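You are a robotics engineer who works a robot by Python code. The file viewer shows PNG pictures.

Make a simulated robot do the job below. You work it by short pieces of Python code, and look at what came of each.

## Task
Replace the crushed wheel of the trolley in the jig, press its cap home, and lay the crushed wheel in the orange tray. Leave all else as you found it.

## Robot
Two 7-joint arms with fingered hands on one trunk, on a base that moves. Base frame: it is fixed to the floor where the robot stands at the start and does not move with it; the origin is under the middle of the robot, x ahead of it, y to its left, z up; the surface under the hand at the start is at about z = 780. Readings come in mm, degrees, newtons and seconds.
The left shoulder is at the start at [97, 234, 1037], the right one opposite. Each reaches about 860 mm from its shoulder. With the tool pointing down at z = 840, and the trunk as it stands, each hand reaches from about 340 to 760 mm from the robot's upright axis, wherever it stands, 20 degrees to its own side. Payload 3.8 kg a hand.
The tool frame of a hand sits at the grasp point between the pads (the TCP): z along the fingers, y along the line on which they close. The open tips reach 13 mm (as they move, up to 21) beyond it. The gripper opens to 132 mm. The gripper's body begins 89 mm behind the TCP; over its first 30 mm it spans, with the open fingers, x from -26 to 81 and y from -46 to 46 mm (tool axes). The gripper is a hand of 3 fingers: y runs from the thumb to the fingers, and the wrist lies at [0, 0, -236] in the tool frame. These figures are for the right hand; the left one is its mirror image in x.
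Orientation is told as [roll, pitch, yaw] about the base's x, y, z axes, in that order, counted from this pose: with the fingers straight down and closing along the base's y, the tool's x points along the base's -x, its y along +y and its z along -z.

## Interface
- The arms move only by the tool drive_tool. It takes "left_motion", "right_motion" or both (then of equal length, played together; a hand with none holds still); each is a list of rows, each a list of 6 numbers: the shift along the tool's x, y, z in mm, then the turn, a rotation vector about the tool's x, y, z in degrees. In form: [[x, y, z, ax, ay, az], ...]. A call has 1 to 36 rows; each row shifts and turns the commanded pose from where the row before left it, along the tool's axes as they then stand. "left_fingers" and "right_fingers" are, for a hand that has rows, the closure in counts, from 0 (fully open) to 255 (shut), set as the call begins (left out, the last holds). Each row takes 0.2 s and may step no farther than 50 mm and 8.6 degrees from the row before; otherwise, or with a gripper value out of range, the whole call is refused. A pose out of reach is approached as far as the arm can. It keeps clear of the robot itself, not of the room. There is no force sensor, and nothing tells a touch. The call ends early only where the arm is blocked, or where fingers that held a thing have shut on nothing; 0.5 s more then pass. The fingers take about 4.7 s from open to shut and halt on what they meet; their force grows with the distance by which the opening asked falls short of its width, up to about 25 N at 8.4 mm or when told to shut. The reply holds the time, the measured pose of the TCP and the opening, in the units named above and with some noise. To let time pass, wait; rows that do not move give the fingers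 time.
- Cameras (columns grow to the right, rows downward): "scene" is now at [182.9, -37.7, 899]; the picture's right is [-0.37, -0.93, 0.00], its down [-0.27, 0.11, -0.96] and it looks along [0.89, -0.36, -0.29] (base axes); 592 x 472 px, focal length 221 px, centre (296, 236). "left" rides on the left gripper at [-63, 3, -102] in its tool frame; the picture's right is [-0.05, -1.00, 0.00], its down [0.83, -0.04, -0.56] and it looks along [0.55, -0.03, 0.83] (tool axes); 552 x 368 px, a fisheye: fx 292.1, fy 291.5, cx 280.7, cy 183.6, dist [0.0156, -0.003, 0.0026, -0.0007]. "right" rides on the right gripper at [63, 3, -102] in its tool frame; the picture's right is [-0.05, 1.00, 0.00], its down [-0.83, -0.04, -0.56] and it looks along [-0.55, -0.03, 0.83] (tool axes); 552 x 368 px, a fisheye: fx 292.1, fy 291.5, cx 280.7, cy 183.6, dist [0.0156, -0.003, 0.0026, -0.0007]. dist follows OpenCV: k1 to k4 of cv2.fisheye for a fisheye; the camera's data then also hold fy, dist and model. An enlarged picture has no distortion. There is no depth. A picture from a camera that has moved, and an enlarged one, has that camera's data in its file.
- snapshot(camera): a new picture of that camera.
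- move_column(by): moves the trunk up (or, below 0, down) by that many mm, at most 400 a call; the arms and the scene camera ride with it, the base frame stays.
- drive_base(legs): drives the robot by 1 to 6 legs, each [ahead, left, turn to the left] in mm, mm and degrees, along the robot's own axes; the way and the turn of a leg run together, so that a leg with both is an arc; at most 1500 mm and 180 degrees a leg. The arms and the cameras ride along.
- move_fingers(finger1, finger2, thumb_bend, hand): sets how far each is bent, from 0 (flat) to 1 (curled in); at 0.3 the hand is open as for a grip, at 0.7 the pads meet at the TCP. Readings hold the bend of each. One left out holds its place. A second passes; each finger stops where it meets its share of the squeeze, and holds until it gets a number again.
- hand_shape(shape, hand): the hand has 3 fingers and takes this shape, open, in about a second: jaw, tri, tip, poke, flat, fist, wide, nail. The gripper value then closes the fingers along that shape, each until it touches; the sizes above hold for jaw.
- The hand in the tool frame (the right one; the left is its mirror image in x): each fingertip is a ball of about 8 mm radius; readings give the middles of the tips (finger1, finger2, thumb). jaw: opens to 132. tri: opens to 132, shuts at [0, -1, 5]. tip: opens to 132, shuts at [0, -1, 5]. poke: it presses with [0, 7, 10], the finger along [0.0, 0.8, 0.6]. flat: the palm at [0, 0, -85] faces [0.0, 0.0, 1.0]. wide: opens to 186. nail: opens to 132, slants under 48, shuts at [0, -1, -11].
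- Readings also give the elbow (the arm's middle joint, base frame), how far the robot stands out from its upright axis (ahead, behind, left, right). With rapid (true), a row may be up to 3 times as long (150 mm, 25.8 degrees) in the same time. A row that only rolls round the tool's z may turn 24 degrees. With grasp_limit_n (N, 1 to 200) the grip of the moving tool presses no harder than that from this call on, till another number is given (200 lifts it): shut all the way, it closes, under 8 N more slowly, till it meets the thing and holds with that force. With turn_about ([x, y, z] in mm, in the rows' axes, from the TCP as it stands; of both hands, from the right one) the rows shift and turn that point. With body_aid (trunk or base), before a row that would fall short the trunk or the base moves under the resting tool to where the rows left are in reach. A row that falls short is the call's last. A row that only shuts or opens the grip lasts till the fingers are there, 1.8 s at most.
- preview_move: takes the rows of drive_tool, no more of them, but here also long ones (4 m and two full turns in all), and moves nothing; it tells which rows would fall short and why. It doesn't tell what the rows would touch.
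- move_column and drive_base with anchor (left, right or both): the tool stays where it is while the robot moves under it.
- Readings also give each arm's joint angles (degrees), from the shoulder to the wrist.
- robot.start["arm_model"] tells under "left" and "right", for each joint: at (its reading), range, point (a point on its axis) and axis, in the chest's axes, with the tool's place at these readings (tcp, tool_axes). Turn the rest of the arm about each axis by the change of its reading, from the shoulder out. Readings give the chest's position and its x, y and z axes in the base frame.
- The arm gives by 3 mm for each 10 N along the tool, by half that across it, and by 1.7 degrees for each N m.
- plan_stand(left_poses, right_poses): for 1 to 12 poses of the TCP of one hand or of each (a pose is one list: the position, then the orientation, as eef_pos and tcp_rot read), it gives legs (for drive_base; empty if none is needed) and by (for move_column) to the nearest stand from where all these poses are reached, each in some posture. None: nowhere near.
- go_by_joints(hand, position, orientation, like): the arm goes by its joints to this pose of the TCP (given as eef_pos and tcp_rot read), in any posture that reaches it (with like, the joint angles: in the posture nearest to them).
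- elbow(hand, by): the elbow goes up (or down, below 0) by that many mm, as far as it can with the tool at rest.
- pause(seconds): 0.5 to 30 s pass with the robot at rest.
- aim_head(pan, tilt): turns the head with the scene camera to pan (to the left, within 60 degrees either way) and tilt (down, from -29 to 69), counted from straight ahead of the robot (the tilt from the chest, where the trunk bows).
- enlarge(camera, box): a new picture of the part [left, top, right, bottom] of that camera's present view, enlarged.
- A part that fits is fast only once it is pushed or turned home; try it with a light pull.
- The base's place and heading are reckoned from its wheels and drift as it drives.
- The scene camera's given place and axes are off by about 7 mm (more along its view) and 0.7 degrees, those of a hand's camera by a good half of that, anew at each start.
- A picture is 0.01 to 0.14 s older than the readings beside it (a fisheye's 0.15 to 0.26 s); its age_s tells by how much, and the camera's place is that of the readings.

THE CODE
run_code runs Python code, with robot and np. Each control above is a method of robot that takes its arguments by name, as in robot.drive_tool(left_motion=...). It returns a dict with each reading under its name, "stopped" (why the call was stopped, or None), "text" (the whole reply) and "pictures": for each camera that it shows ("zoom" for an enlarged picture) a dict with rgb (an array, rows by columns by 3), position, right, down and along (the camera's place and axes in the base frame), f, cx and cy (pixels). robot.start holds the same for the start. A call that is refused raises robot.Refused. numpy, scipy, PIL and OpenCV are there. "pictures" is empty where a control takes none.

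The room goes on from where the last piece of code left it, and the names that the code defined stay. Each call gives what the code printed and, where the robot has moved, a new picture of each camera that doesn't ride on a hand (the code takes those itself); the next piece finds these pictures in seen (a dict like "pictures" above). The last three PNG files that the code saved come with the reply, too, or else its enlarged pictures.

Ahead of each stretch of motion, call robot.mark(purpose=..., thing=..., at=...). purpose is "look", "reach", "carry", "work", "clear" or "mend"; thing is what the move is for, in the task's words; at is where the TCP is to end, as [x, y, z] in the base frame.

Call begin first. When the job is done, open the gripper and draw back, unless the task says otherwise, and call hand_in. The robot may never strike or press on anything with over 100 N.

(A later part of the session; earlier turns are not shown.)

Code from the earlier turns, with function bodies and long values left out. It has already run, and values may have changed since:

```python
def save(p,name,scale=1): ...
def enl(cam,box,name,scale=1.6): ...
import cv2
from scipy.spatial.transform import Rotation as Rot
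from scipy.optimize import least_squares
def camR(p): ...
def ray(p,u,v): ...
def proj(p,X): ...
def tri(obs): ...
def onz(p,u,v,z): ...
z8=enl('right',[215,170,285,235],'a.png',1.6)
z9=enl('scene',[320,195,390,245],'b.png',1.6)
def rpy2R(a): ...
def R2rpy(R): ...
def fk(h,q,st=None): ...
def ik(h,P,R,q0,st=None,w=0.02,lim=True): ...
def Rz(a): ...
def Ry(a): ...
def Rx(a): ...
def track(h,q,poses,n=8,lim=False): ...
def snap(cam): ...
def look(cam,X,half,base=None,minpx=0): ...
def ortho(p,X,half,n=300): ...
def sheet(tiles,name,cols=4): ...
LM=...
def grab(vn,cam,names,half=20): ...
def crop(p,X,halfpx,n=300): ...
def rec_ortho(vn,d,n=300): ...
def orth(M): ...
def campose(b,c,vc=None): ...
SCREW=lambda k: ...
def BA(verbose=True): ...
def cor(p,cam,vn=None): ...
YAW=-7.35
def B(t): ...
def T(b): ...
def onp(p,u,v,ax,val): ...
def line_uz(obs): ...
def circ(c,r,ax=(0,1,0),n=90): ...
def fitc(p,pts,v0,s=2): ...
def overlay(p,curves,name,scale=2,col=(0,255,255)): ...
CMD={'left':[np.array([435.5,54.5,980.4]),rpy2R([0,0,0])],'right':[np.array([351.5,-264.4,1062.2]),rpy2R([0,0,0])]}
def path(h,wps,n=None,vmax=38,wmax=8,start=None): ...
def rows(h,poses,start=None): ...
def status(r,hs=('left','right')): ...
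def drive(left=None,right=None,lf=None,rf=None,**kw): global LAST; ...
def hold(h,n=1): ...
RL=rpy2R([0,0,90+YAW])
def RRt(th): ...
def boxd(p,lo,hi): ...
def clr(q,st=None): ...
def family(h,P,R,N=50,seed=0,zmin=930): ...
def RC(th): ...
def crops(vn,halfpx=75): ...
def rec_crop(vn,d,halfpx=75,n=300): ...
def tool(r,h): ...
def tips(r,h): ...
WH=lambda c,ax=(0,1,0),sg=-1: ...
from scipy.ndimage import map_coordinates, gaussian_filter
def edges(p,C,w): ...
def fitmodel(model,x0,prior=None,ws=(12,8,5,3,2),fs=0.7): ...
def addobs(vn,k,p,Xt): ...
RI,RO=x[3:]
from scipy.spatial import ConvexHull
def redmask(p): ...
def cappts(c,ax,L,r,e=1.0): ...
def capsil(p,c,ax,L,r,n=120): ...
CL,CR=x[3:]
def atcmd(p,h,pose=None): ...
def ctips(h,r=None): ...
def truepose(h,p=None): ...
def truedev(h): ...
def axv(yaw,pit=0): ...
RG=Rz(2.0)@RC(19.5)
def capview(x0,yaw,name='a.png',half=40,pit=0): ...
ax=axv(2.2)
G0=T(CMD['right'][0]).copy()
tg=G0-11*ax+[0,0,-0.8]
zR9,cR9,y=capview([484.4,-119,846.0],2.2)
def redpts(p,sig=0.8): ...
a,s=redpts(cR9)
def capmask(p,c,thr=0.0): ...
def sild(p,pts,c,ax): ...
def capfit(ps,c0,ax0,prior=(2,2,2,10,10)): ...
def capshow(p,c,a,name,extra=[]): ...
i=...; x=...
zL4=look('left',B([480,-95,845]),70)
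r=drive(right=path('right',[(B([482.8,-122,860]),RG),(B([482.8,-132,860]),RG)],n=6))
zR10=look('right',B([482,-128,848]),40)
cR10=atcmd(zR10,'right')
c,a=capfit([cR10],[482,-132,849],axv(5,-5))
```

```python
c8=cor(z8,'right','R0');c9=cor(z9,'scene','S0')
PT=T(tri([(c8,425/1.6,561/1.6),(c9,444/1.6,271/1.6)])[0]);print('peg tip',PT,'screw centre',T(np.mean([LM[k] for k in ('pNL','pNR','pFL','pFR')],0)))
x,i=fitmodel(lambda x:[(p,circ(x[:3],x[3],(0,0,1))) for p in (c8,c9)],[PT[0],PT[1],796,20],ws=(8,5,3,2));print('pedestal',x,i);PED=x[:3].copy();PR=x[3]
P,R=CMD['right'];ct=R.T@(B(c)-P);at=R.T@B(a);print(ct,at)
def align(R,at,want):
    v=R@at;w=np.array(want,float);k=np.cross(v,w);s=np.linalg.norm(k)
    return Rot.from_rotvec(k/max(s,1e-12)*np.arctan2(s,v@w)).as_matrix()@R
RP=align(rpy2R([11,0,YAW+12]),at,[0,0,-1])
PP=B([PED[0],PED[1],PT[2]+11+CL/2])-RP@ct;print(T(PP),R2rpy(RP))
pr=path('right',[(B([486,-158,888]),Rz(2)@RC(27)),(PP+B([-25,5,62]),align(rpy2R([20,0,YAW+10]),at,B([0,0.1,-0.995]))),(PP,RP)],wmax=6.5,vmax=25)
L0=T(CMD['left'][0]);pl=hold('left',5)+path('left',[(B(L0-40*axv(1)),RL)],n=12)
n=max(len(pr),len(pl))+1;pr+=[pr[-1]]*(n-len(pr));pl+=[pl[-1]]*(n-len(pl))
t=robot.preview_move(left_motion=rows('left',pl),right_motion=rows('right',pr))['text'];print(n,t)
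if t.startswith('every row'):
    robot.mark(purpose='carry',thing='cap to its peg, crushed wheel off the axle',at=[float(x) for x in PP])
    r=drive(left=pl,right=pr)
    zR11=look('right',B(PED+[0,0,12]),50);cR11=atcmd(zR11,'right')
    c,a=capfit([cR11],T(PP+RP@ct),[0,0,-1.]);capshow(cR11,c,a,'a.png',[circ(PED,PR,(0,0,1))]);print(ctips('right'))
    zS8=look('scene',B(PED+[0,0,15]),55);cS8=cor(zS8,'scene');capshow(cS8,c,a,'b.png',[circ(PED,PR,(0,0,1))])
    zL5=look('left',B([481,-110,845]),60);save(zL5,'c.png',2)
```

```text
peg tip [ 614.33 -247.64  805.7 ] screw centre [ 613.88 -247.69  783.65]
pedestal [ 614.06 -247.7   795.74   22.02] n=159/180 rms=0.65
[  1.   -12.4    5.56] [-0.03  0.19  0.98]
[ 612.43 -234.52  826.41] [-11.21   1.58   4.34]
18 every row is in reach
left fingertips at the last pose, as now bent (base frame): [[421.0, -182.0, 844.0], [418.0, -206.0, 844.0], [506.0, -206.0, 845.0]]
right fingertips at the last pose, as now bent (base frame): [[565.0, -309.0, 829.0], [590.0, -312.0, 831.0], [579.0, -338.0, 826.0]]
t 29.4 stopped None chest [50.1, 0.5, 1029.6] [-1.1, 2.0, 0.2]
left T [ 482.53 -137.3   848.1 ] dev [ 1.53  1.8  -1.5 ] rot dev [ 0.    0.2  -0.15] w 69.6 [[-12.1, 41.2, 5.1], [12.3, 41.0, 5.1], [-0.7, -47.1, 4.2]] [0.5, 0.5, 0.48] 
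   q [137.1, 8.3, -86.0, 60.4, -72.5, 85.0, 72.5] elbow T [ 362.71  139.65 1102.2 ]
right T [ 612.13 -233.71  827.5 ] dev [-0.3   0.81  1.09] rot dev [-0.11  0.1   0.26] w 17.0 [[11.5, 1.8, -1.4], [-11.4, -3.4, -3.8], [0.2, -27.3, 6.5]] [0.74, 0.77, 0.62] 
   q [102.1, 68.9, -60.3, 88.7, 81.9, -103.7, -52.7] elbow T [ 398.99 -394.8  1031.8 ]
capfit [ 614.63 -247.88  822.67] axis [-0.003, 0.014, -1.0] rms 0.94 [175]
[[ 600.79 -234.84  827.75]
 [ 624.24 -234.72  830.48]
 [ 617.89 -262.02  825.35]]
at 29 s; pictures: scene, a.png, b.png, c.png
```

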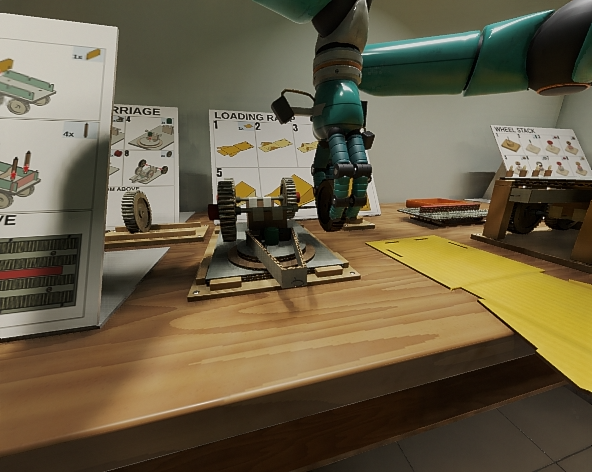

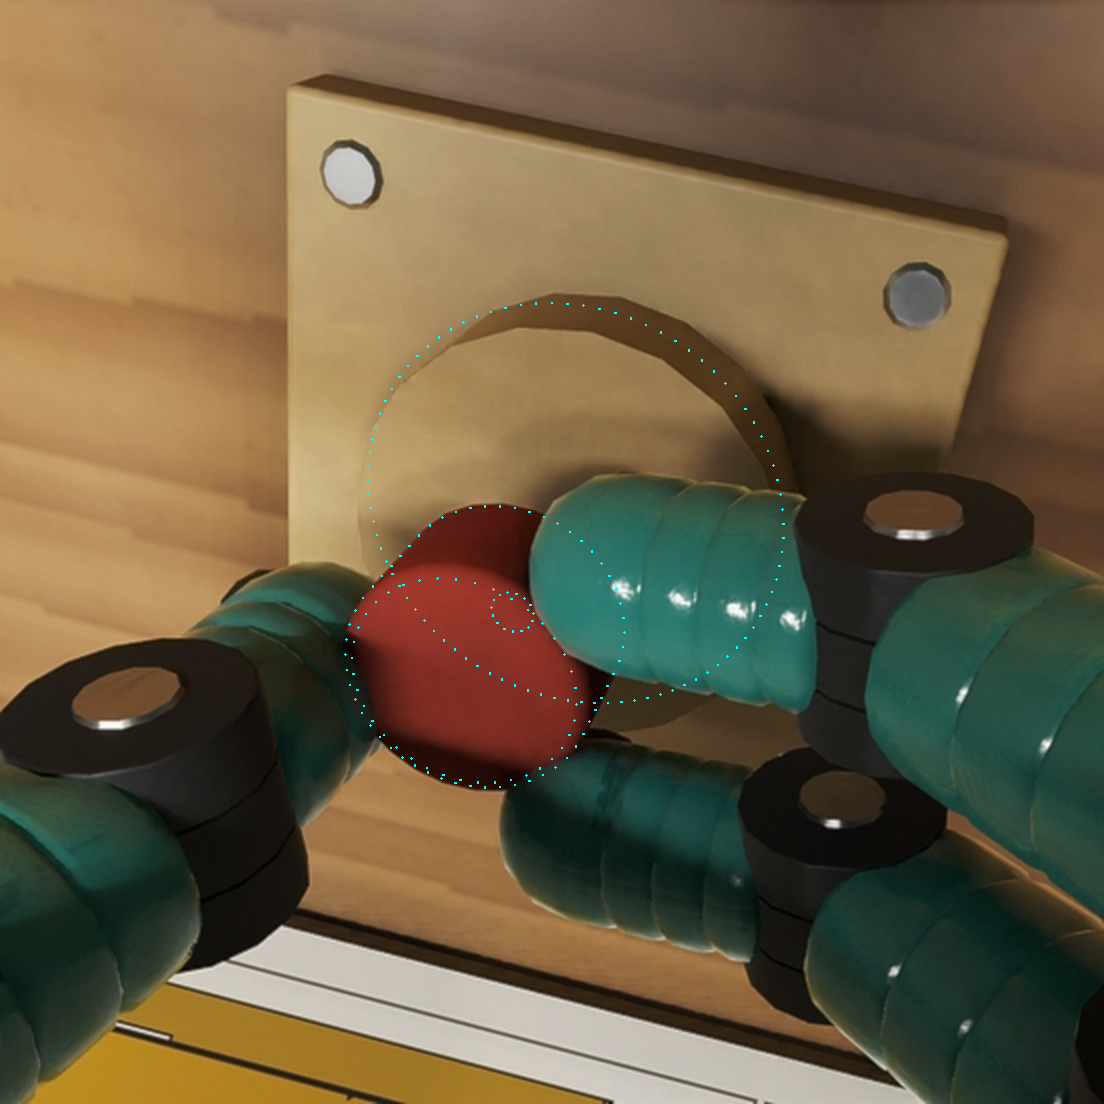

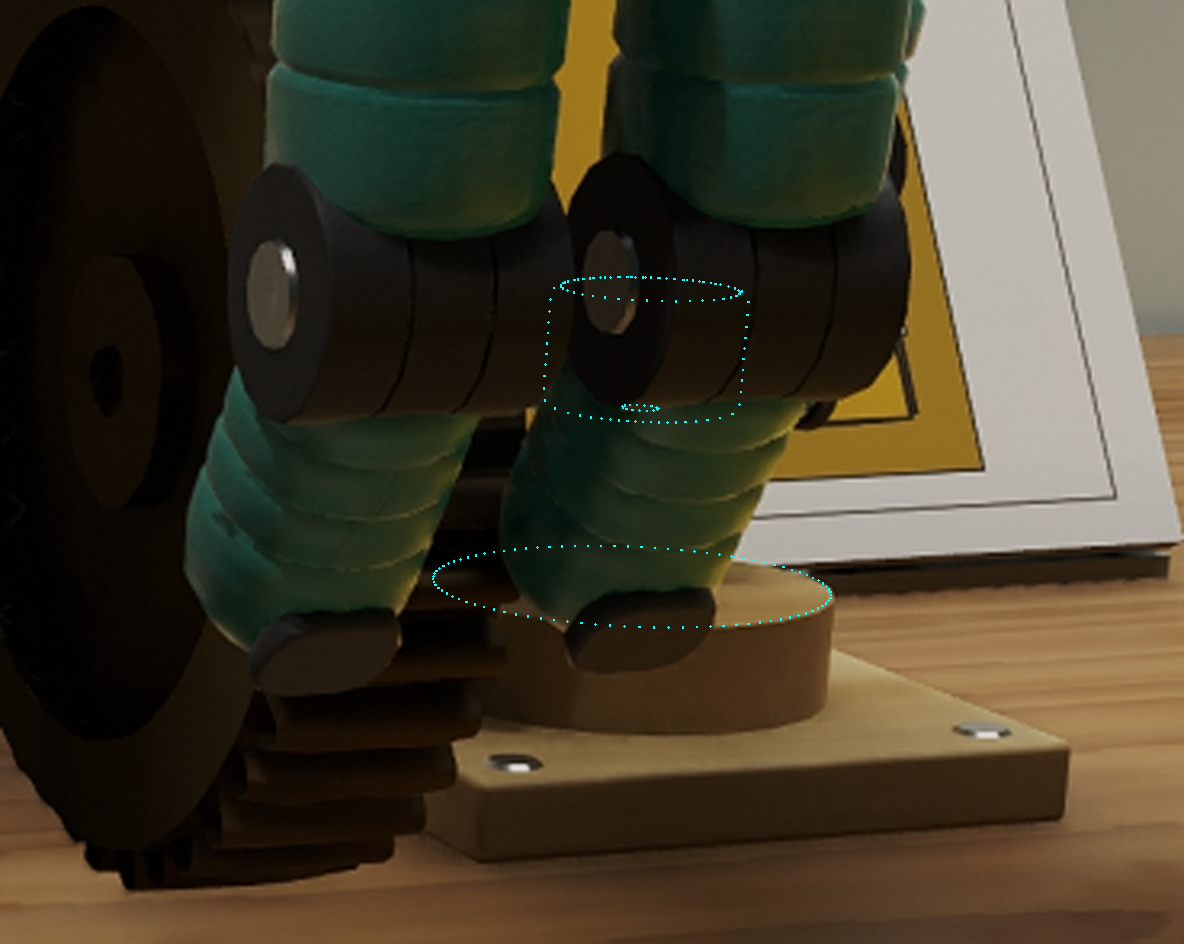

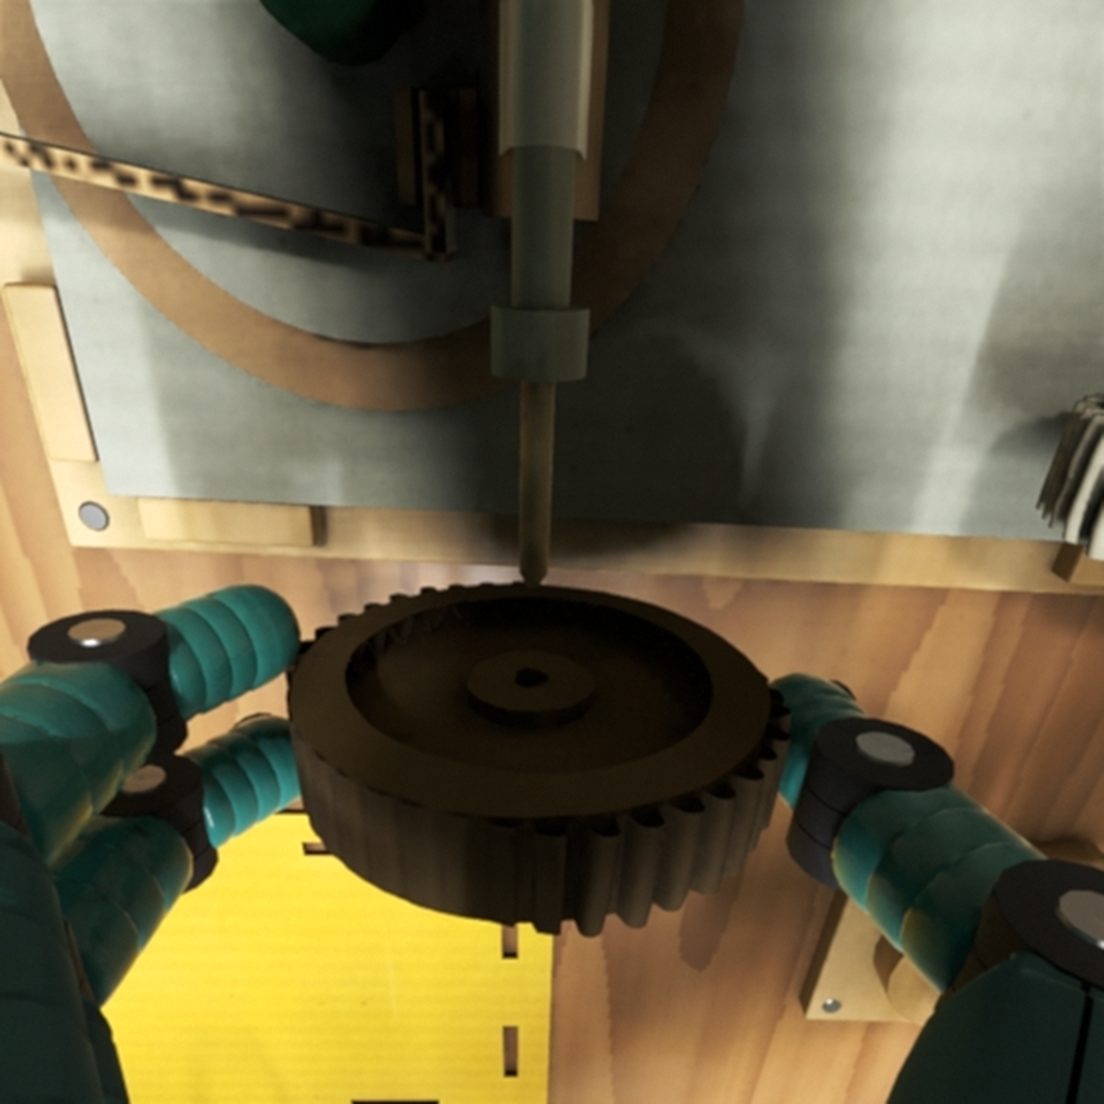

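```python
zL6=look('left',B([481,-112,845]),28);cL6=atcmd(zL6,'left');cL5=atcmd(zL5,'left')
y,i=fitmodel(lambda y:[(cL5,circ(y[:3],r,axv(y[3],y[4]))) for r in (RI,RO)],[483,-131,846,1,0],prior=[1,1,1,2,2]);print('held wheel inner face',y,i)
P,R=CMD['left'];LWc=R.T@(B(y[:3]-8.85*axv(y[3],y[4]))-P);LWa=R.T@B(axv(y[3],y[4]));print(LWc,LWa)
def gam(p,g=0.6): q=dict(p);q['rgb']=(255*(np.asarray(p['rgb'])/255.)**g).astype(np.uint8);return q
save(gam(zL6),'c.png',2)
RW=rpy2R([0,0,35+YAW])
pl=path('left',[(B([479,-142,965]),RL),(B([400,-75,985]),rpy2R([0,0,55+YAW])),(B([345,-5,975]),RW)])
t=robot.preview_move(left_motion=rows('left',pl))['text'];print(t)
if t.startswith('every row'):
    robot.mark(purpose='carry',thing='crushed wheel',at=[float(x) for x in pl[-1][0]])
    r=drive(left=pl);status(r,['right'])
    zR11=look('right',B(PED+[0,0,12]),50);cR11=atcmd(zR11,'right')
    zS8=look('scene',B(PED+[0,0,15]),55);cS8=cor(zS8,'scene')
    xr,i=fitmodel(lambda x:[(cR11,circ(x,PR,(0,0,1)))]+[(cR11,circ(x+T(LM[k])-PED,3.2,(0,0,1),24)) for k in('pNL','pNR')],PED+[2.5,-0.5,0],prior=[1,1,1]);print('ped right',xr,i)
    xs,i=fitmodel(lambda x:[(cS8,circ(x,PR,(0,0,1)))],PED,prior=[0.5,0.5,0.5],ws=(8,5,3,2));print('ped scene',xs,i)
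    def shifted(p,d): q=dict(p);q['position']=p['position']+B(d);return q
    cS8=shifted(cS8,xr-xs)
    c,a=capfit([cR11],T(PP+RP@ct),[0,0,-1.]);capshow(cR11,c,a,'a.png',[circ(xr,PR,(0,0,1))]);capshow(cS8,c,a,'b.png',[circ(xr,PR,(0,0,1))])
```

```text
held wheel inner face [ 482.93 -131.13  847.11    0.17    0.13] n=155/180 rms=0.78
[ 0.88 -1.96  2.51] [-1.  0. -0.]
every row is in reach
left fingertips at the last pose, as now bent (base frame): [[334.0, -7.0, 969.0], [312.0, -18.0, 969.0], [364.0, -91.0, 970.0]]
t 32.3 stopped None chest [50.1, 0.5, 1029.8] [-1.1, 2.0, 0.2]
left T [344.82  -5.33 975.7 ] dev [-0.18 -0.33  0.7 ] rot dev [0.3  0.09 0.05] w 69.6 [[-12.1, 41.2, 5.1], [12.3, 41.0, 5.1], [-0.7, -47.1, 4.2]] [0.5, 0.5, 0.48] 
   q [140.9, 37.5, -68.4, 108.3, -64.0, 95.0, 42.7] elbow T [ 359.09  291.23 1173.5 ]
t 32.3 stopped None chest [50.1, 0.5, 1029.8] [-1.1, 2.0, 0.2]
right T [ 611.39 -232.7   828.2 ] dev [-1.04  1.82  1.79] rot dev [-0.13  0.2   0.16] w 17.0 [[11.5, 1.8, -1.4], [-11.4, -3.4, -3.8], [0.2, -27.3, 6.5]] [0.74, 0.77, 0.62] 
   q [102.1, 69.0, -60.3, 88.6, 81.8, -103.6, -52.8] elbow T [ 397.82 -398.28 1031.5 ]
ped right [ 614.35 -246.61  800.26] n=91/138 rms=0.92
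ped scene [ 614.28 -248.32  795.47] n=82/90 rms=0.86
capfit [ 614.75 -247.96  822.51] axis [0.003, 0.015, -1.0] rms 0.45 [170]
at 32 s; pictures: scene, c.png, a.png, b.png
```

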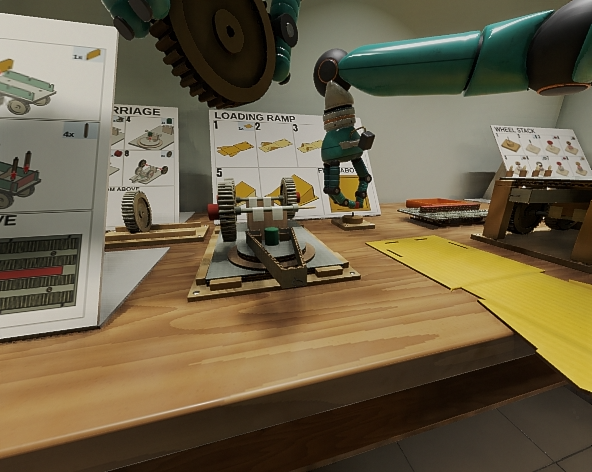

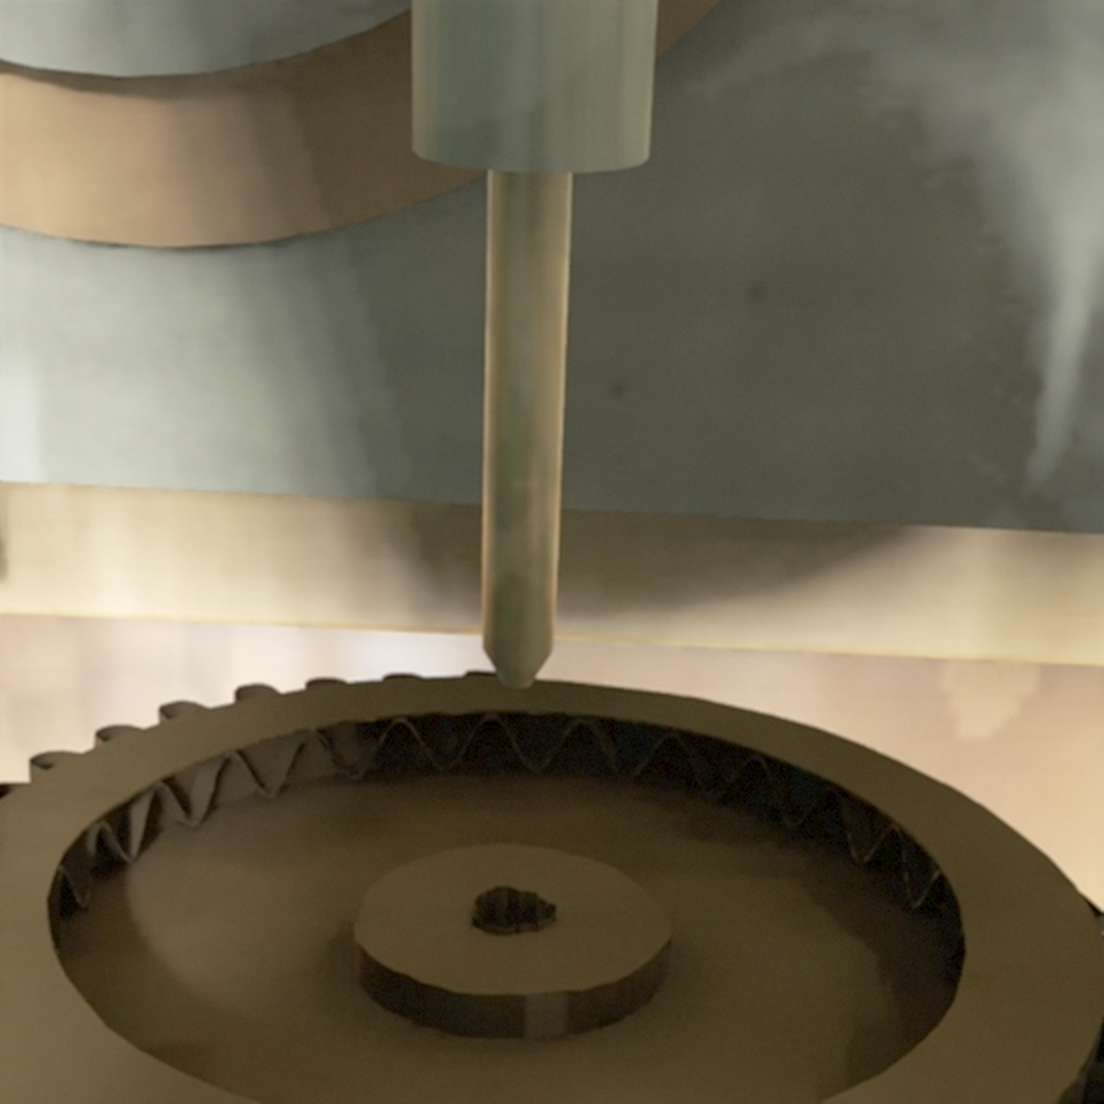

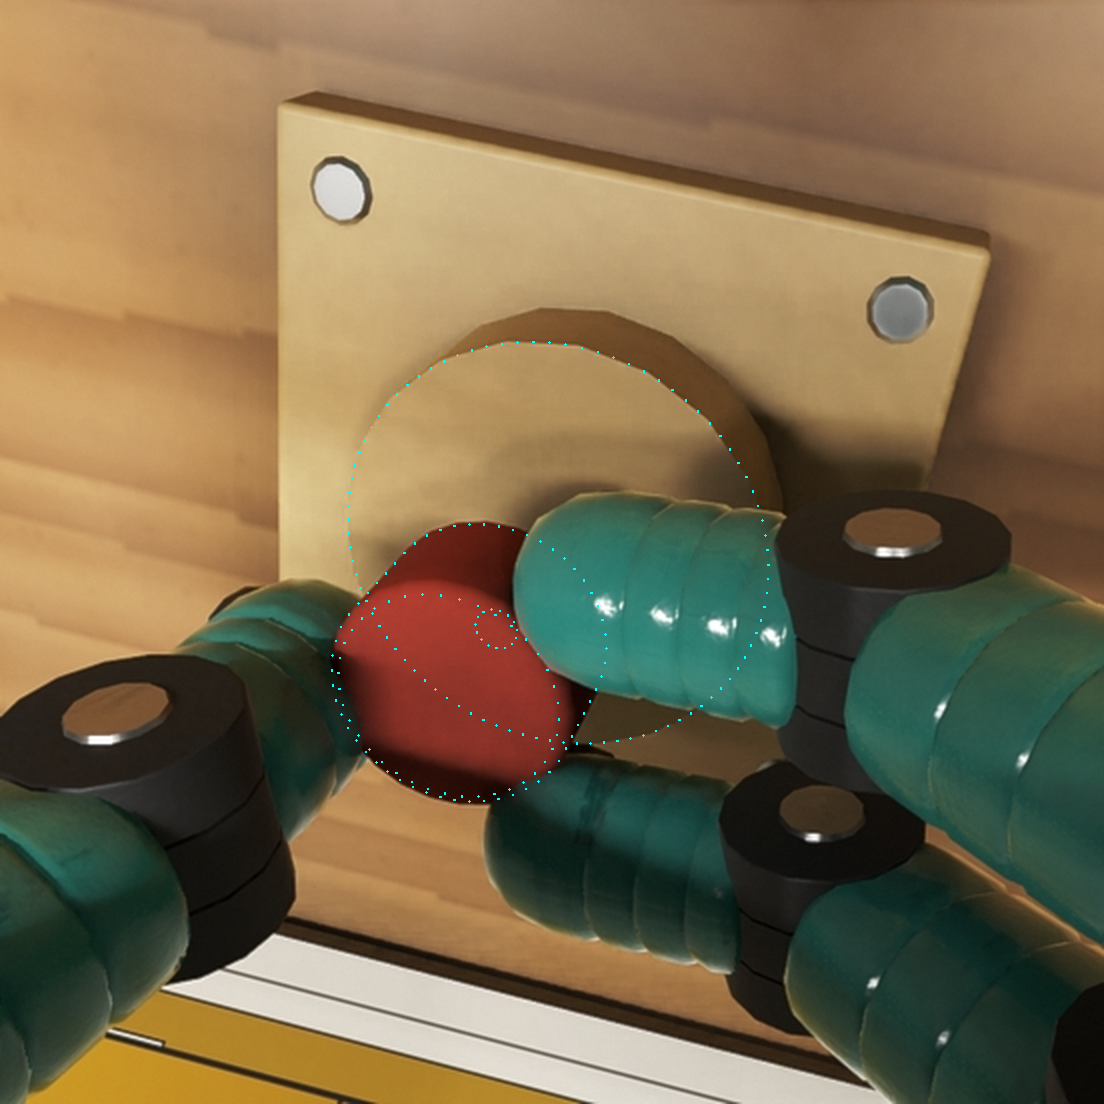

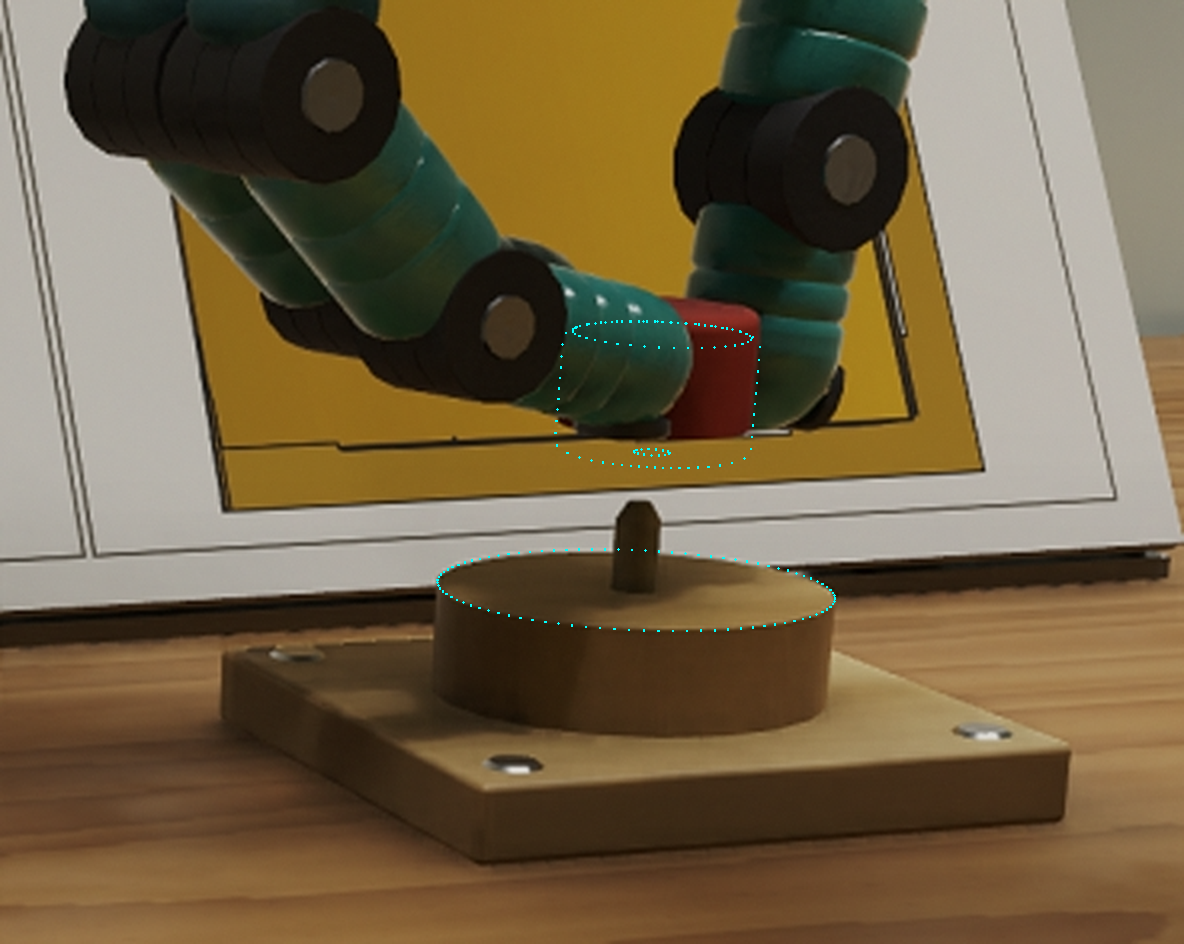

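```python
def capfit2(ps,c0,ax0,prior=(3,3,3,10,10,0.3,0.2),wts=None):
    global CL,CR
    ax0=np.array(ax0,float);e1=np.cross(ax0,[1,0,0]);e1/=np.linalg.norm(e1);e2=np.cross(ax0,e1)
    A=lambda x:(lambda v:v/np.linalg.norm(v))(ax0+np.radians(x[3])*e1+np.radians(x[4])*e2)
    D=[capmask(p,c0) for p in ps];x0=np.r_[c0,0,0,CL,CR]
    def f(x):
        r=[(x-x0)/np.array(prior)]
        for p,(k,ok) in zip(ps,D):
            E=ConvexHull(proj(p,B(cappts(x[:3],A(x),x[5],x[6])))).equations;d=(k@E[:,:2].T+E[:,2]).max(1);r.append(np.where(ok,d,np.maximum(d,0))[::2])
        return np.concatenate(r)
    x=x0
    for fs in (8,3,1): s=least_squares(f,x,loss='cauchy',f_scale=fs,x_scale=[1,1,1,5,5,1,1]);x=s.x
    print('capfit2',x[:3],'axis',A(x).round(3).tolist(),'L,R',x[5:],'rms',np.sqrt(np.mean(s.fun**2)).round(2),[int(ok.sum()) for k,ok in D]);return x[:3],A(x),x[5:]
zS9=look('scene',B(PED+[0,0,18]),26);cS9=cor(zS9,'scene')
def pinmodel(p,base,ax,r,t0,t1,n=20):
    ax=np.array(ax,float);d=np.array(base)-T(p['position']);s=np.cross(ax,d);s/=np.linalg.norm(s)
    t=np.linspace(t0,t1,n)[:,None];return [np.array(base)+ax*t+sg*r*s for sg in (1,-1)]
xs,i=fitmodel(lambda x:[(cS9,circ(x[:3],PR,(0,0,1)))]+[(cS9,C) for C in pinmodel(cS9,x[:3],(0,0,1),x[3],1,7)],np.r_[PED,2.6],prior=[0.5,0.5,0.5,1],ws=(10,6,4,2));print('peg scene',xs,i)
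cS9=shifted(cS9,xr-xs[:3])
c,a,LR=capfit2([cR11,cS9],[613.5,-248,825],[0,0,-1.]);CL,CR=LR
capshow(cR11,c,a,'a.png',[circ(xr,PR,(0,0,1))]);capshow(cS9,c,a,'b.png',[circ(xr,PR,(0,0,1))]+pinmodel(cS9,xr,(0,0,1),xs[3],1,25))
print('mouth - peg',c+a*CL/2-xr)
```

```text
peg scene [ 614.14 -248.18  795.54    2.39] n=109/130 rms=0.81
capfit2 [ 612.64 -247.06  825.87] axis [-0.032, 0.038, -0.999] L,R [13.44 10.32] rms 2.46 [170, 100]
mouth - peg [-1.93 -0.2  18.9 ]
at 32 s; pictures: a.png, b.png
```

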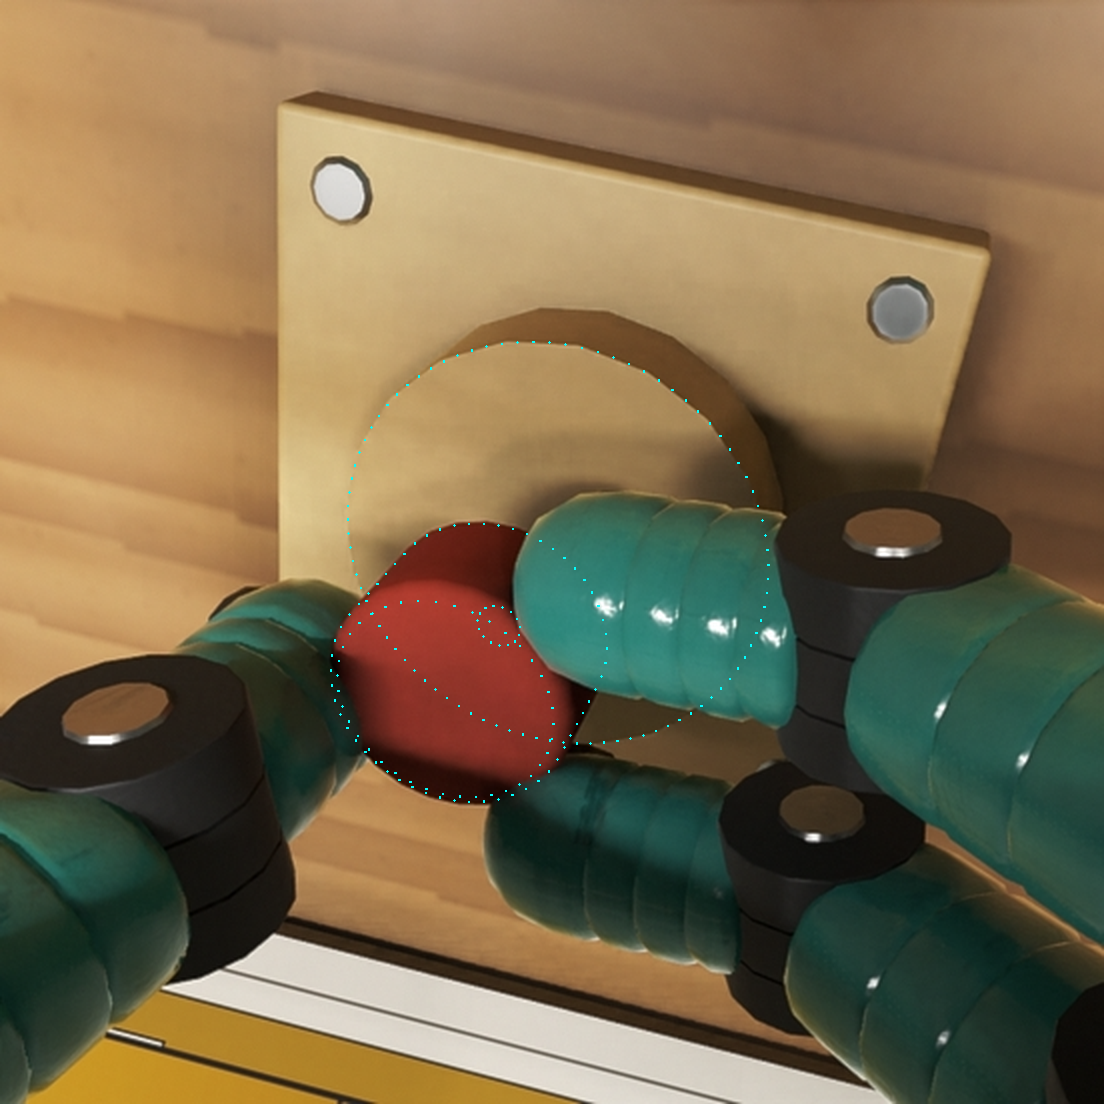

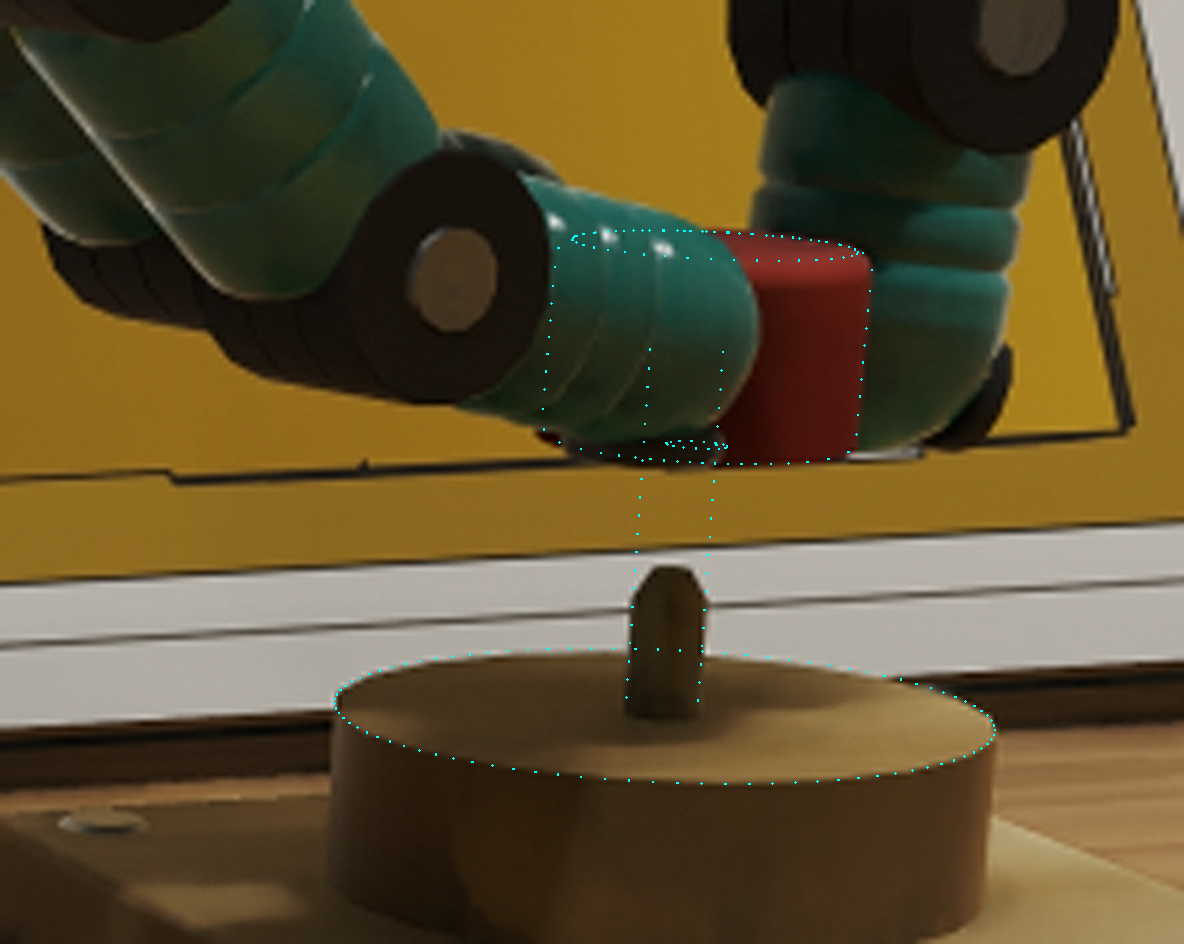

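```python
CL,CR=13.4,10.45
P0=T(CMD['right'][0]);c0=c.copy()
robot.mark(purpose='carry',thing='cap to its peg',at=[float(x) for x in B(P0+[1.6,0,-17.5])])
r=drive(right=path('right',[(B(P0+[1.6,0,-3]),RP),(B(P0+[1.6,0,-7]),RP)],n=4))
def pegview(cg):
    global cR11,cS9,xr
    cR11=atcmd(look('right',B(PED+[0,0,12]),50),'right');cS9=cor(look('scene',B(PED+[0,0,15]),26),'scene')
    xr,i=fitmodel(lambda x:[(cR11,circ(x,PR,(0,0,1)))]+[(cR11,circ(x+T(LM[k])-PED,3.2,(0,0,1),24)) for k in('pNL','pNR')],xr,prior=[1,1,1]);print('ped right',xr,i)
    xs,i=fitmodel(lambda x:[(cS9,circ(x[:3],PR,(0,0,1)))]+[(cS9,C) for C in pinmodel(cS9,x[:3],(0,0,1),2.39,1,6)],PED,prior=[0.5,0.5,0.5],ws=(10,6,4,2));print('peg scene',xs,i)
    cS9=shifted(cS9,xr-xs[:3])
    c,a,LR=capfit2([cR11,cS9],cg,[0,0,-1.],prior=(3,3,3,10,10,0.1,0.03))
    capshow(cR11,c,a,'a.png',[circ(xr,PR,(0,0,1))]);capshow(cS9,c,a,'b.png',[circ(xr,PR,(0,0,1))]+pinmodel(cS9,xr,(0,0,1),2.39,1,25))
    print('mouth - peg',c+a*CL/2-xr);return c,a
c,a=pegview(c0+[1.6,0,-7])
```

```text
t 33.4 stopped None chest [50.0, 0.5, 1029.7] [-1.1, 2.0, 0.2]
right T [ 613.31 -234.26  820.8 ] dev [-0.72  0.25  1.39] rot dev [-0.13  0.2   0.16] w 17.0 [[11.5, 1.8, -1.4], [-11.4, -3.4, -3.8], [0.2, -27.3, 6.5]] [0.74, 0.77, 0.62] 
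   q [101.5, 68.5, -60.5, 88.0, 81.2, -102.9, -53.1] elbow T [ 397.39 -392.59 1030.3 ]
ped right [ 613.65 -246.93  799.62] n=93/138 rms=0.79
peg scene [ 615.77 -249.19  795.14] n=115/130 rms=0.91
capfit2 [ 614.91 -247.53  817.8 ] axis [-0.037, 0.043, -0.998] L,R [13.4  10.49] rms 1.15 [162, 96]
mouth - peg [ 1.01 -0.31 11.5 ]
at 33 s; pictures: scene, a.png, b.png
```

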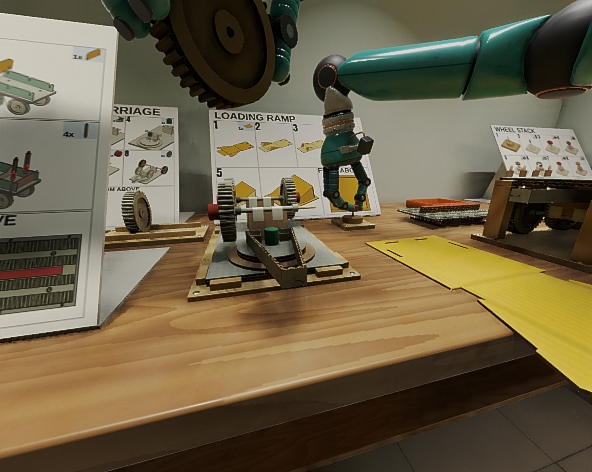

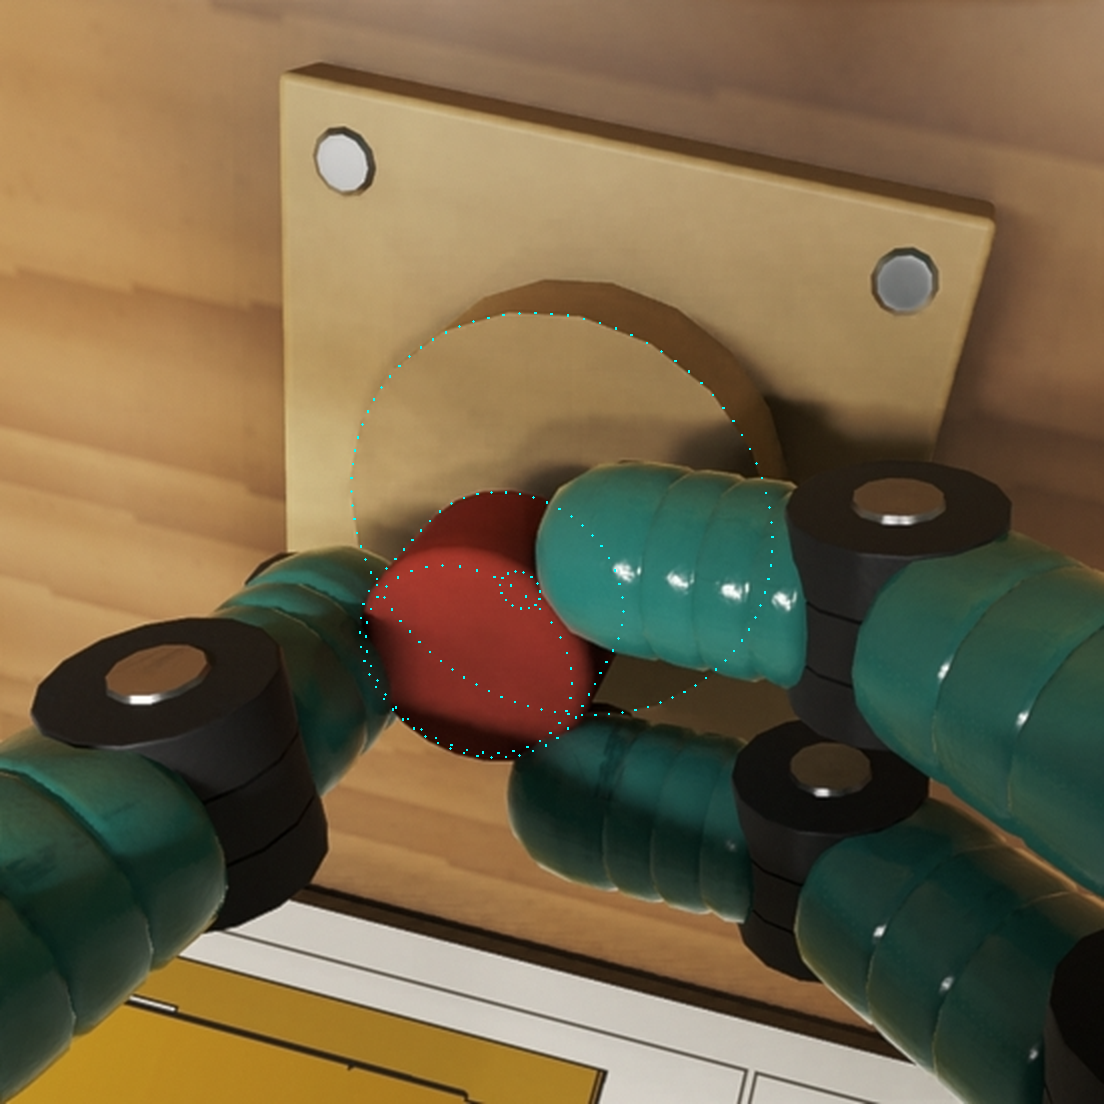

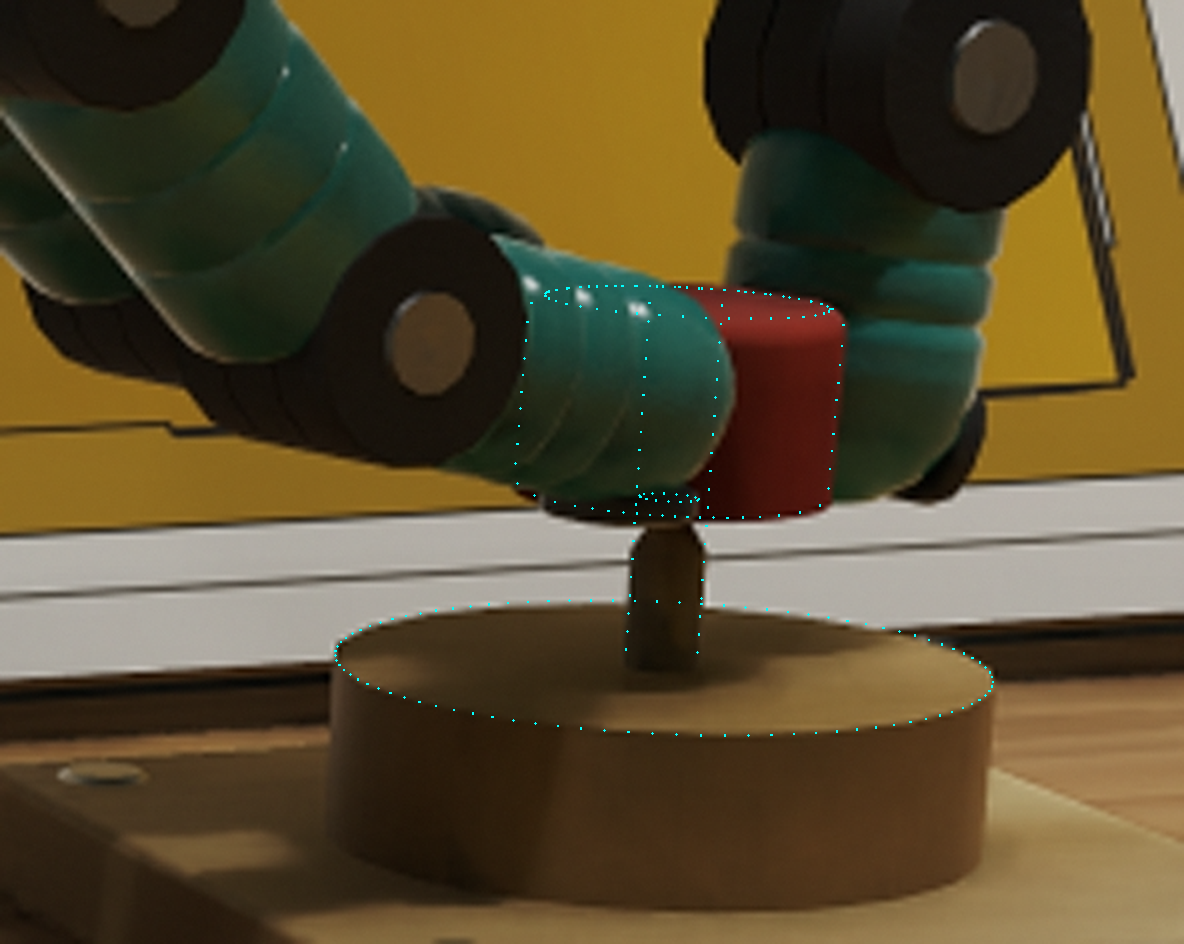

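```python
P0=T(CMD['right'][0]);c0=c.copy()
r=drive(right=[(B(P0+[-0.7,0.25,-d]),RP) for d in (0.5,1.5,3,5,7.2,9,9.8)])
c,a=pegview(c0+[-0.7,0.25,-9.8])
```

```text
t 35.3 stopped None chest [50.2, -0.2, 1030.4] [-1.1, 2.0, 0.2]
right T [ 612.01 -234.33  815.8 ] dev [-1.33 -0.07  6.19] rot dev [-0.25 -0.23  0.07] w 16.9 [[11.5, 1.8, -1.4], [-11.4, -3.4, -3.8], [0.9, -25.9, 6.4]] [0.74, 0.77, 0.62] 
   q [100.8, 68.4, -60.6, 88.4, 80.7, -102.3, -52.7] elbow T [ 398.   -396.54 1023.4 ]
ped right [ 613.89 -247.69  796.11] n=96/138 rms=0.83
peg scene [ 615.21 -248.9   795.18] n=108/130 rms=0.86
capfit2 [ 613.66 -247.89  810.8 ] axis [-0.024, 0.026, -0.999] L,R [13.4  10.35] rms 0.84 [154, 108]
mouth - peg [-0.4  -0.03  7.99]
at 35 s; pictures: scene, a.png, b.png
```

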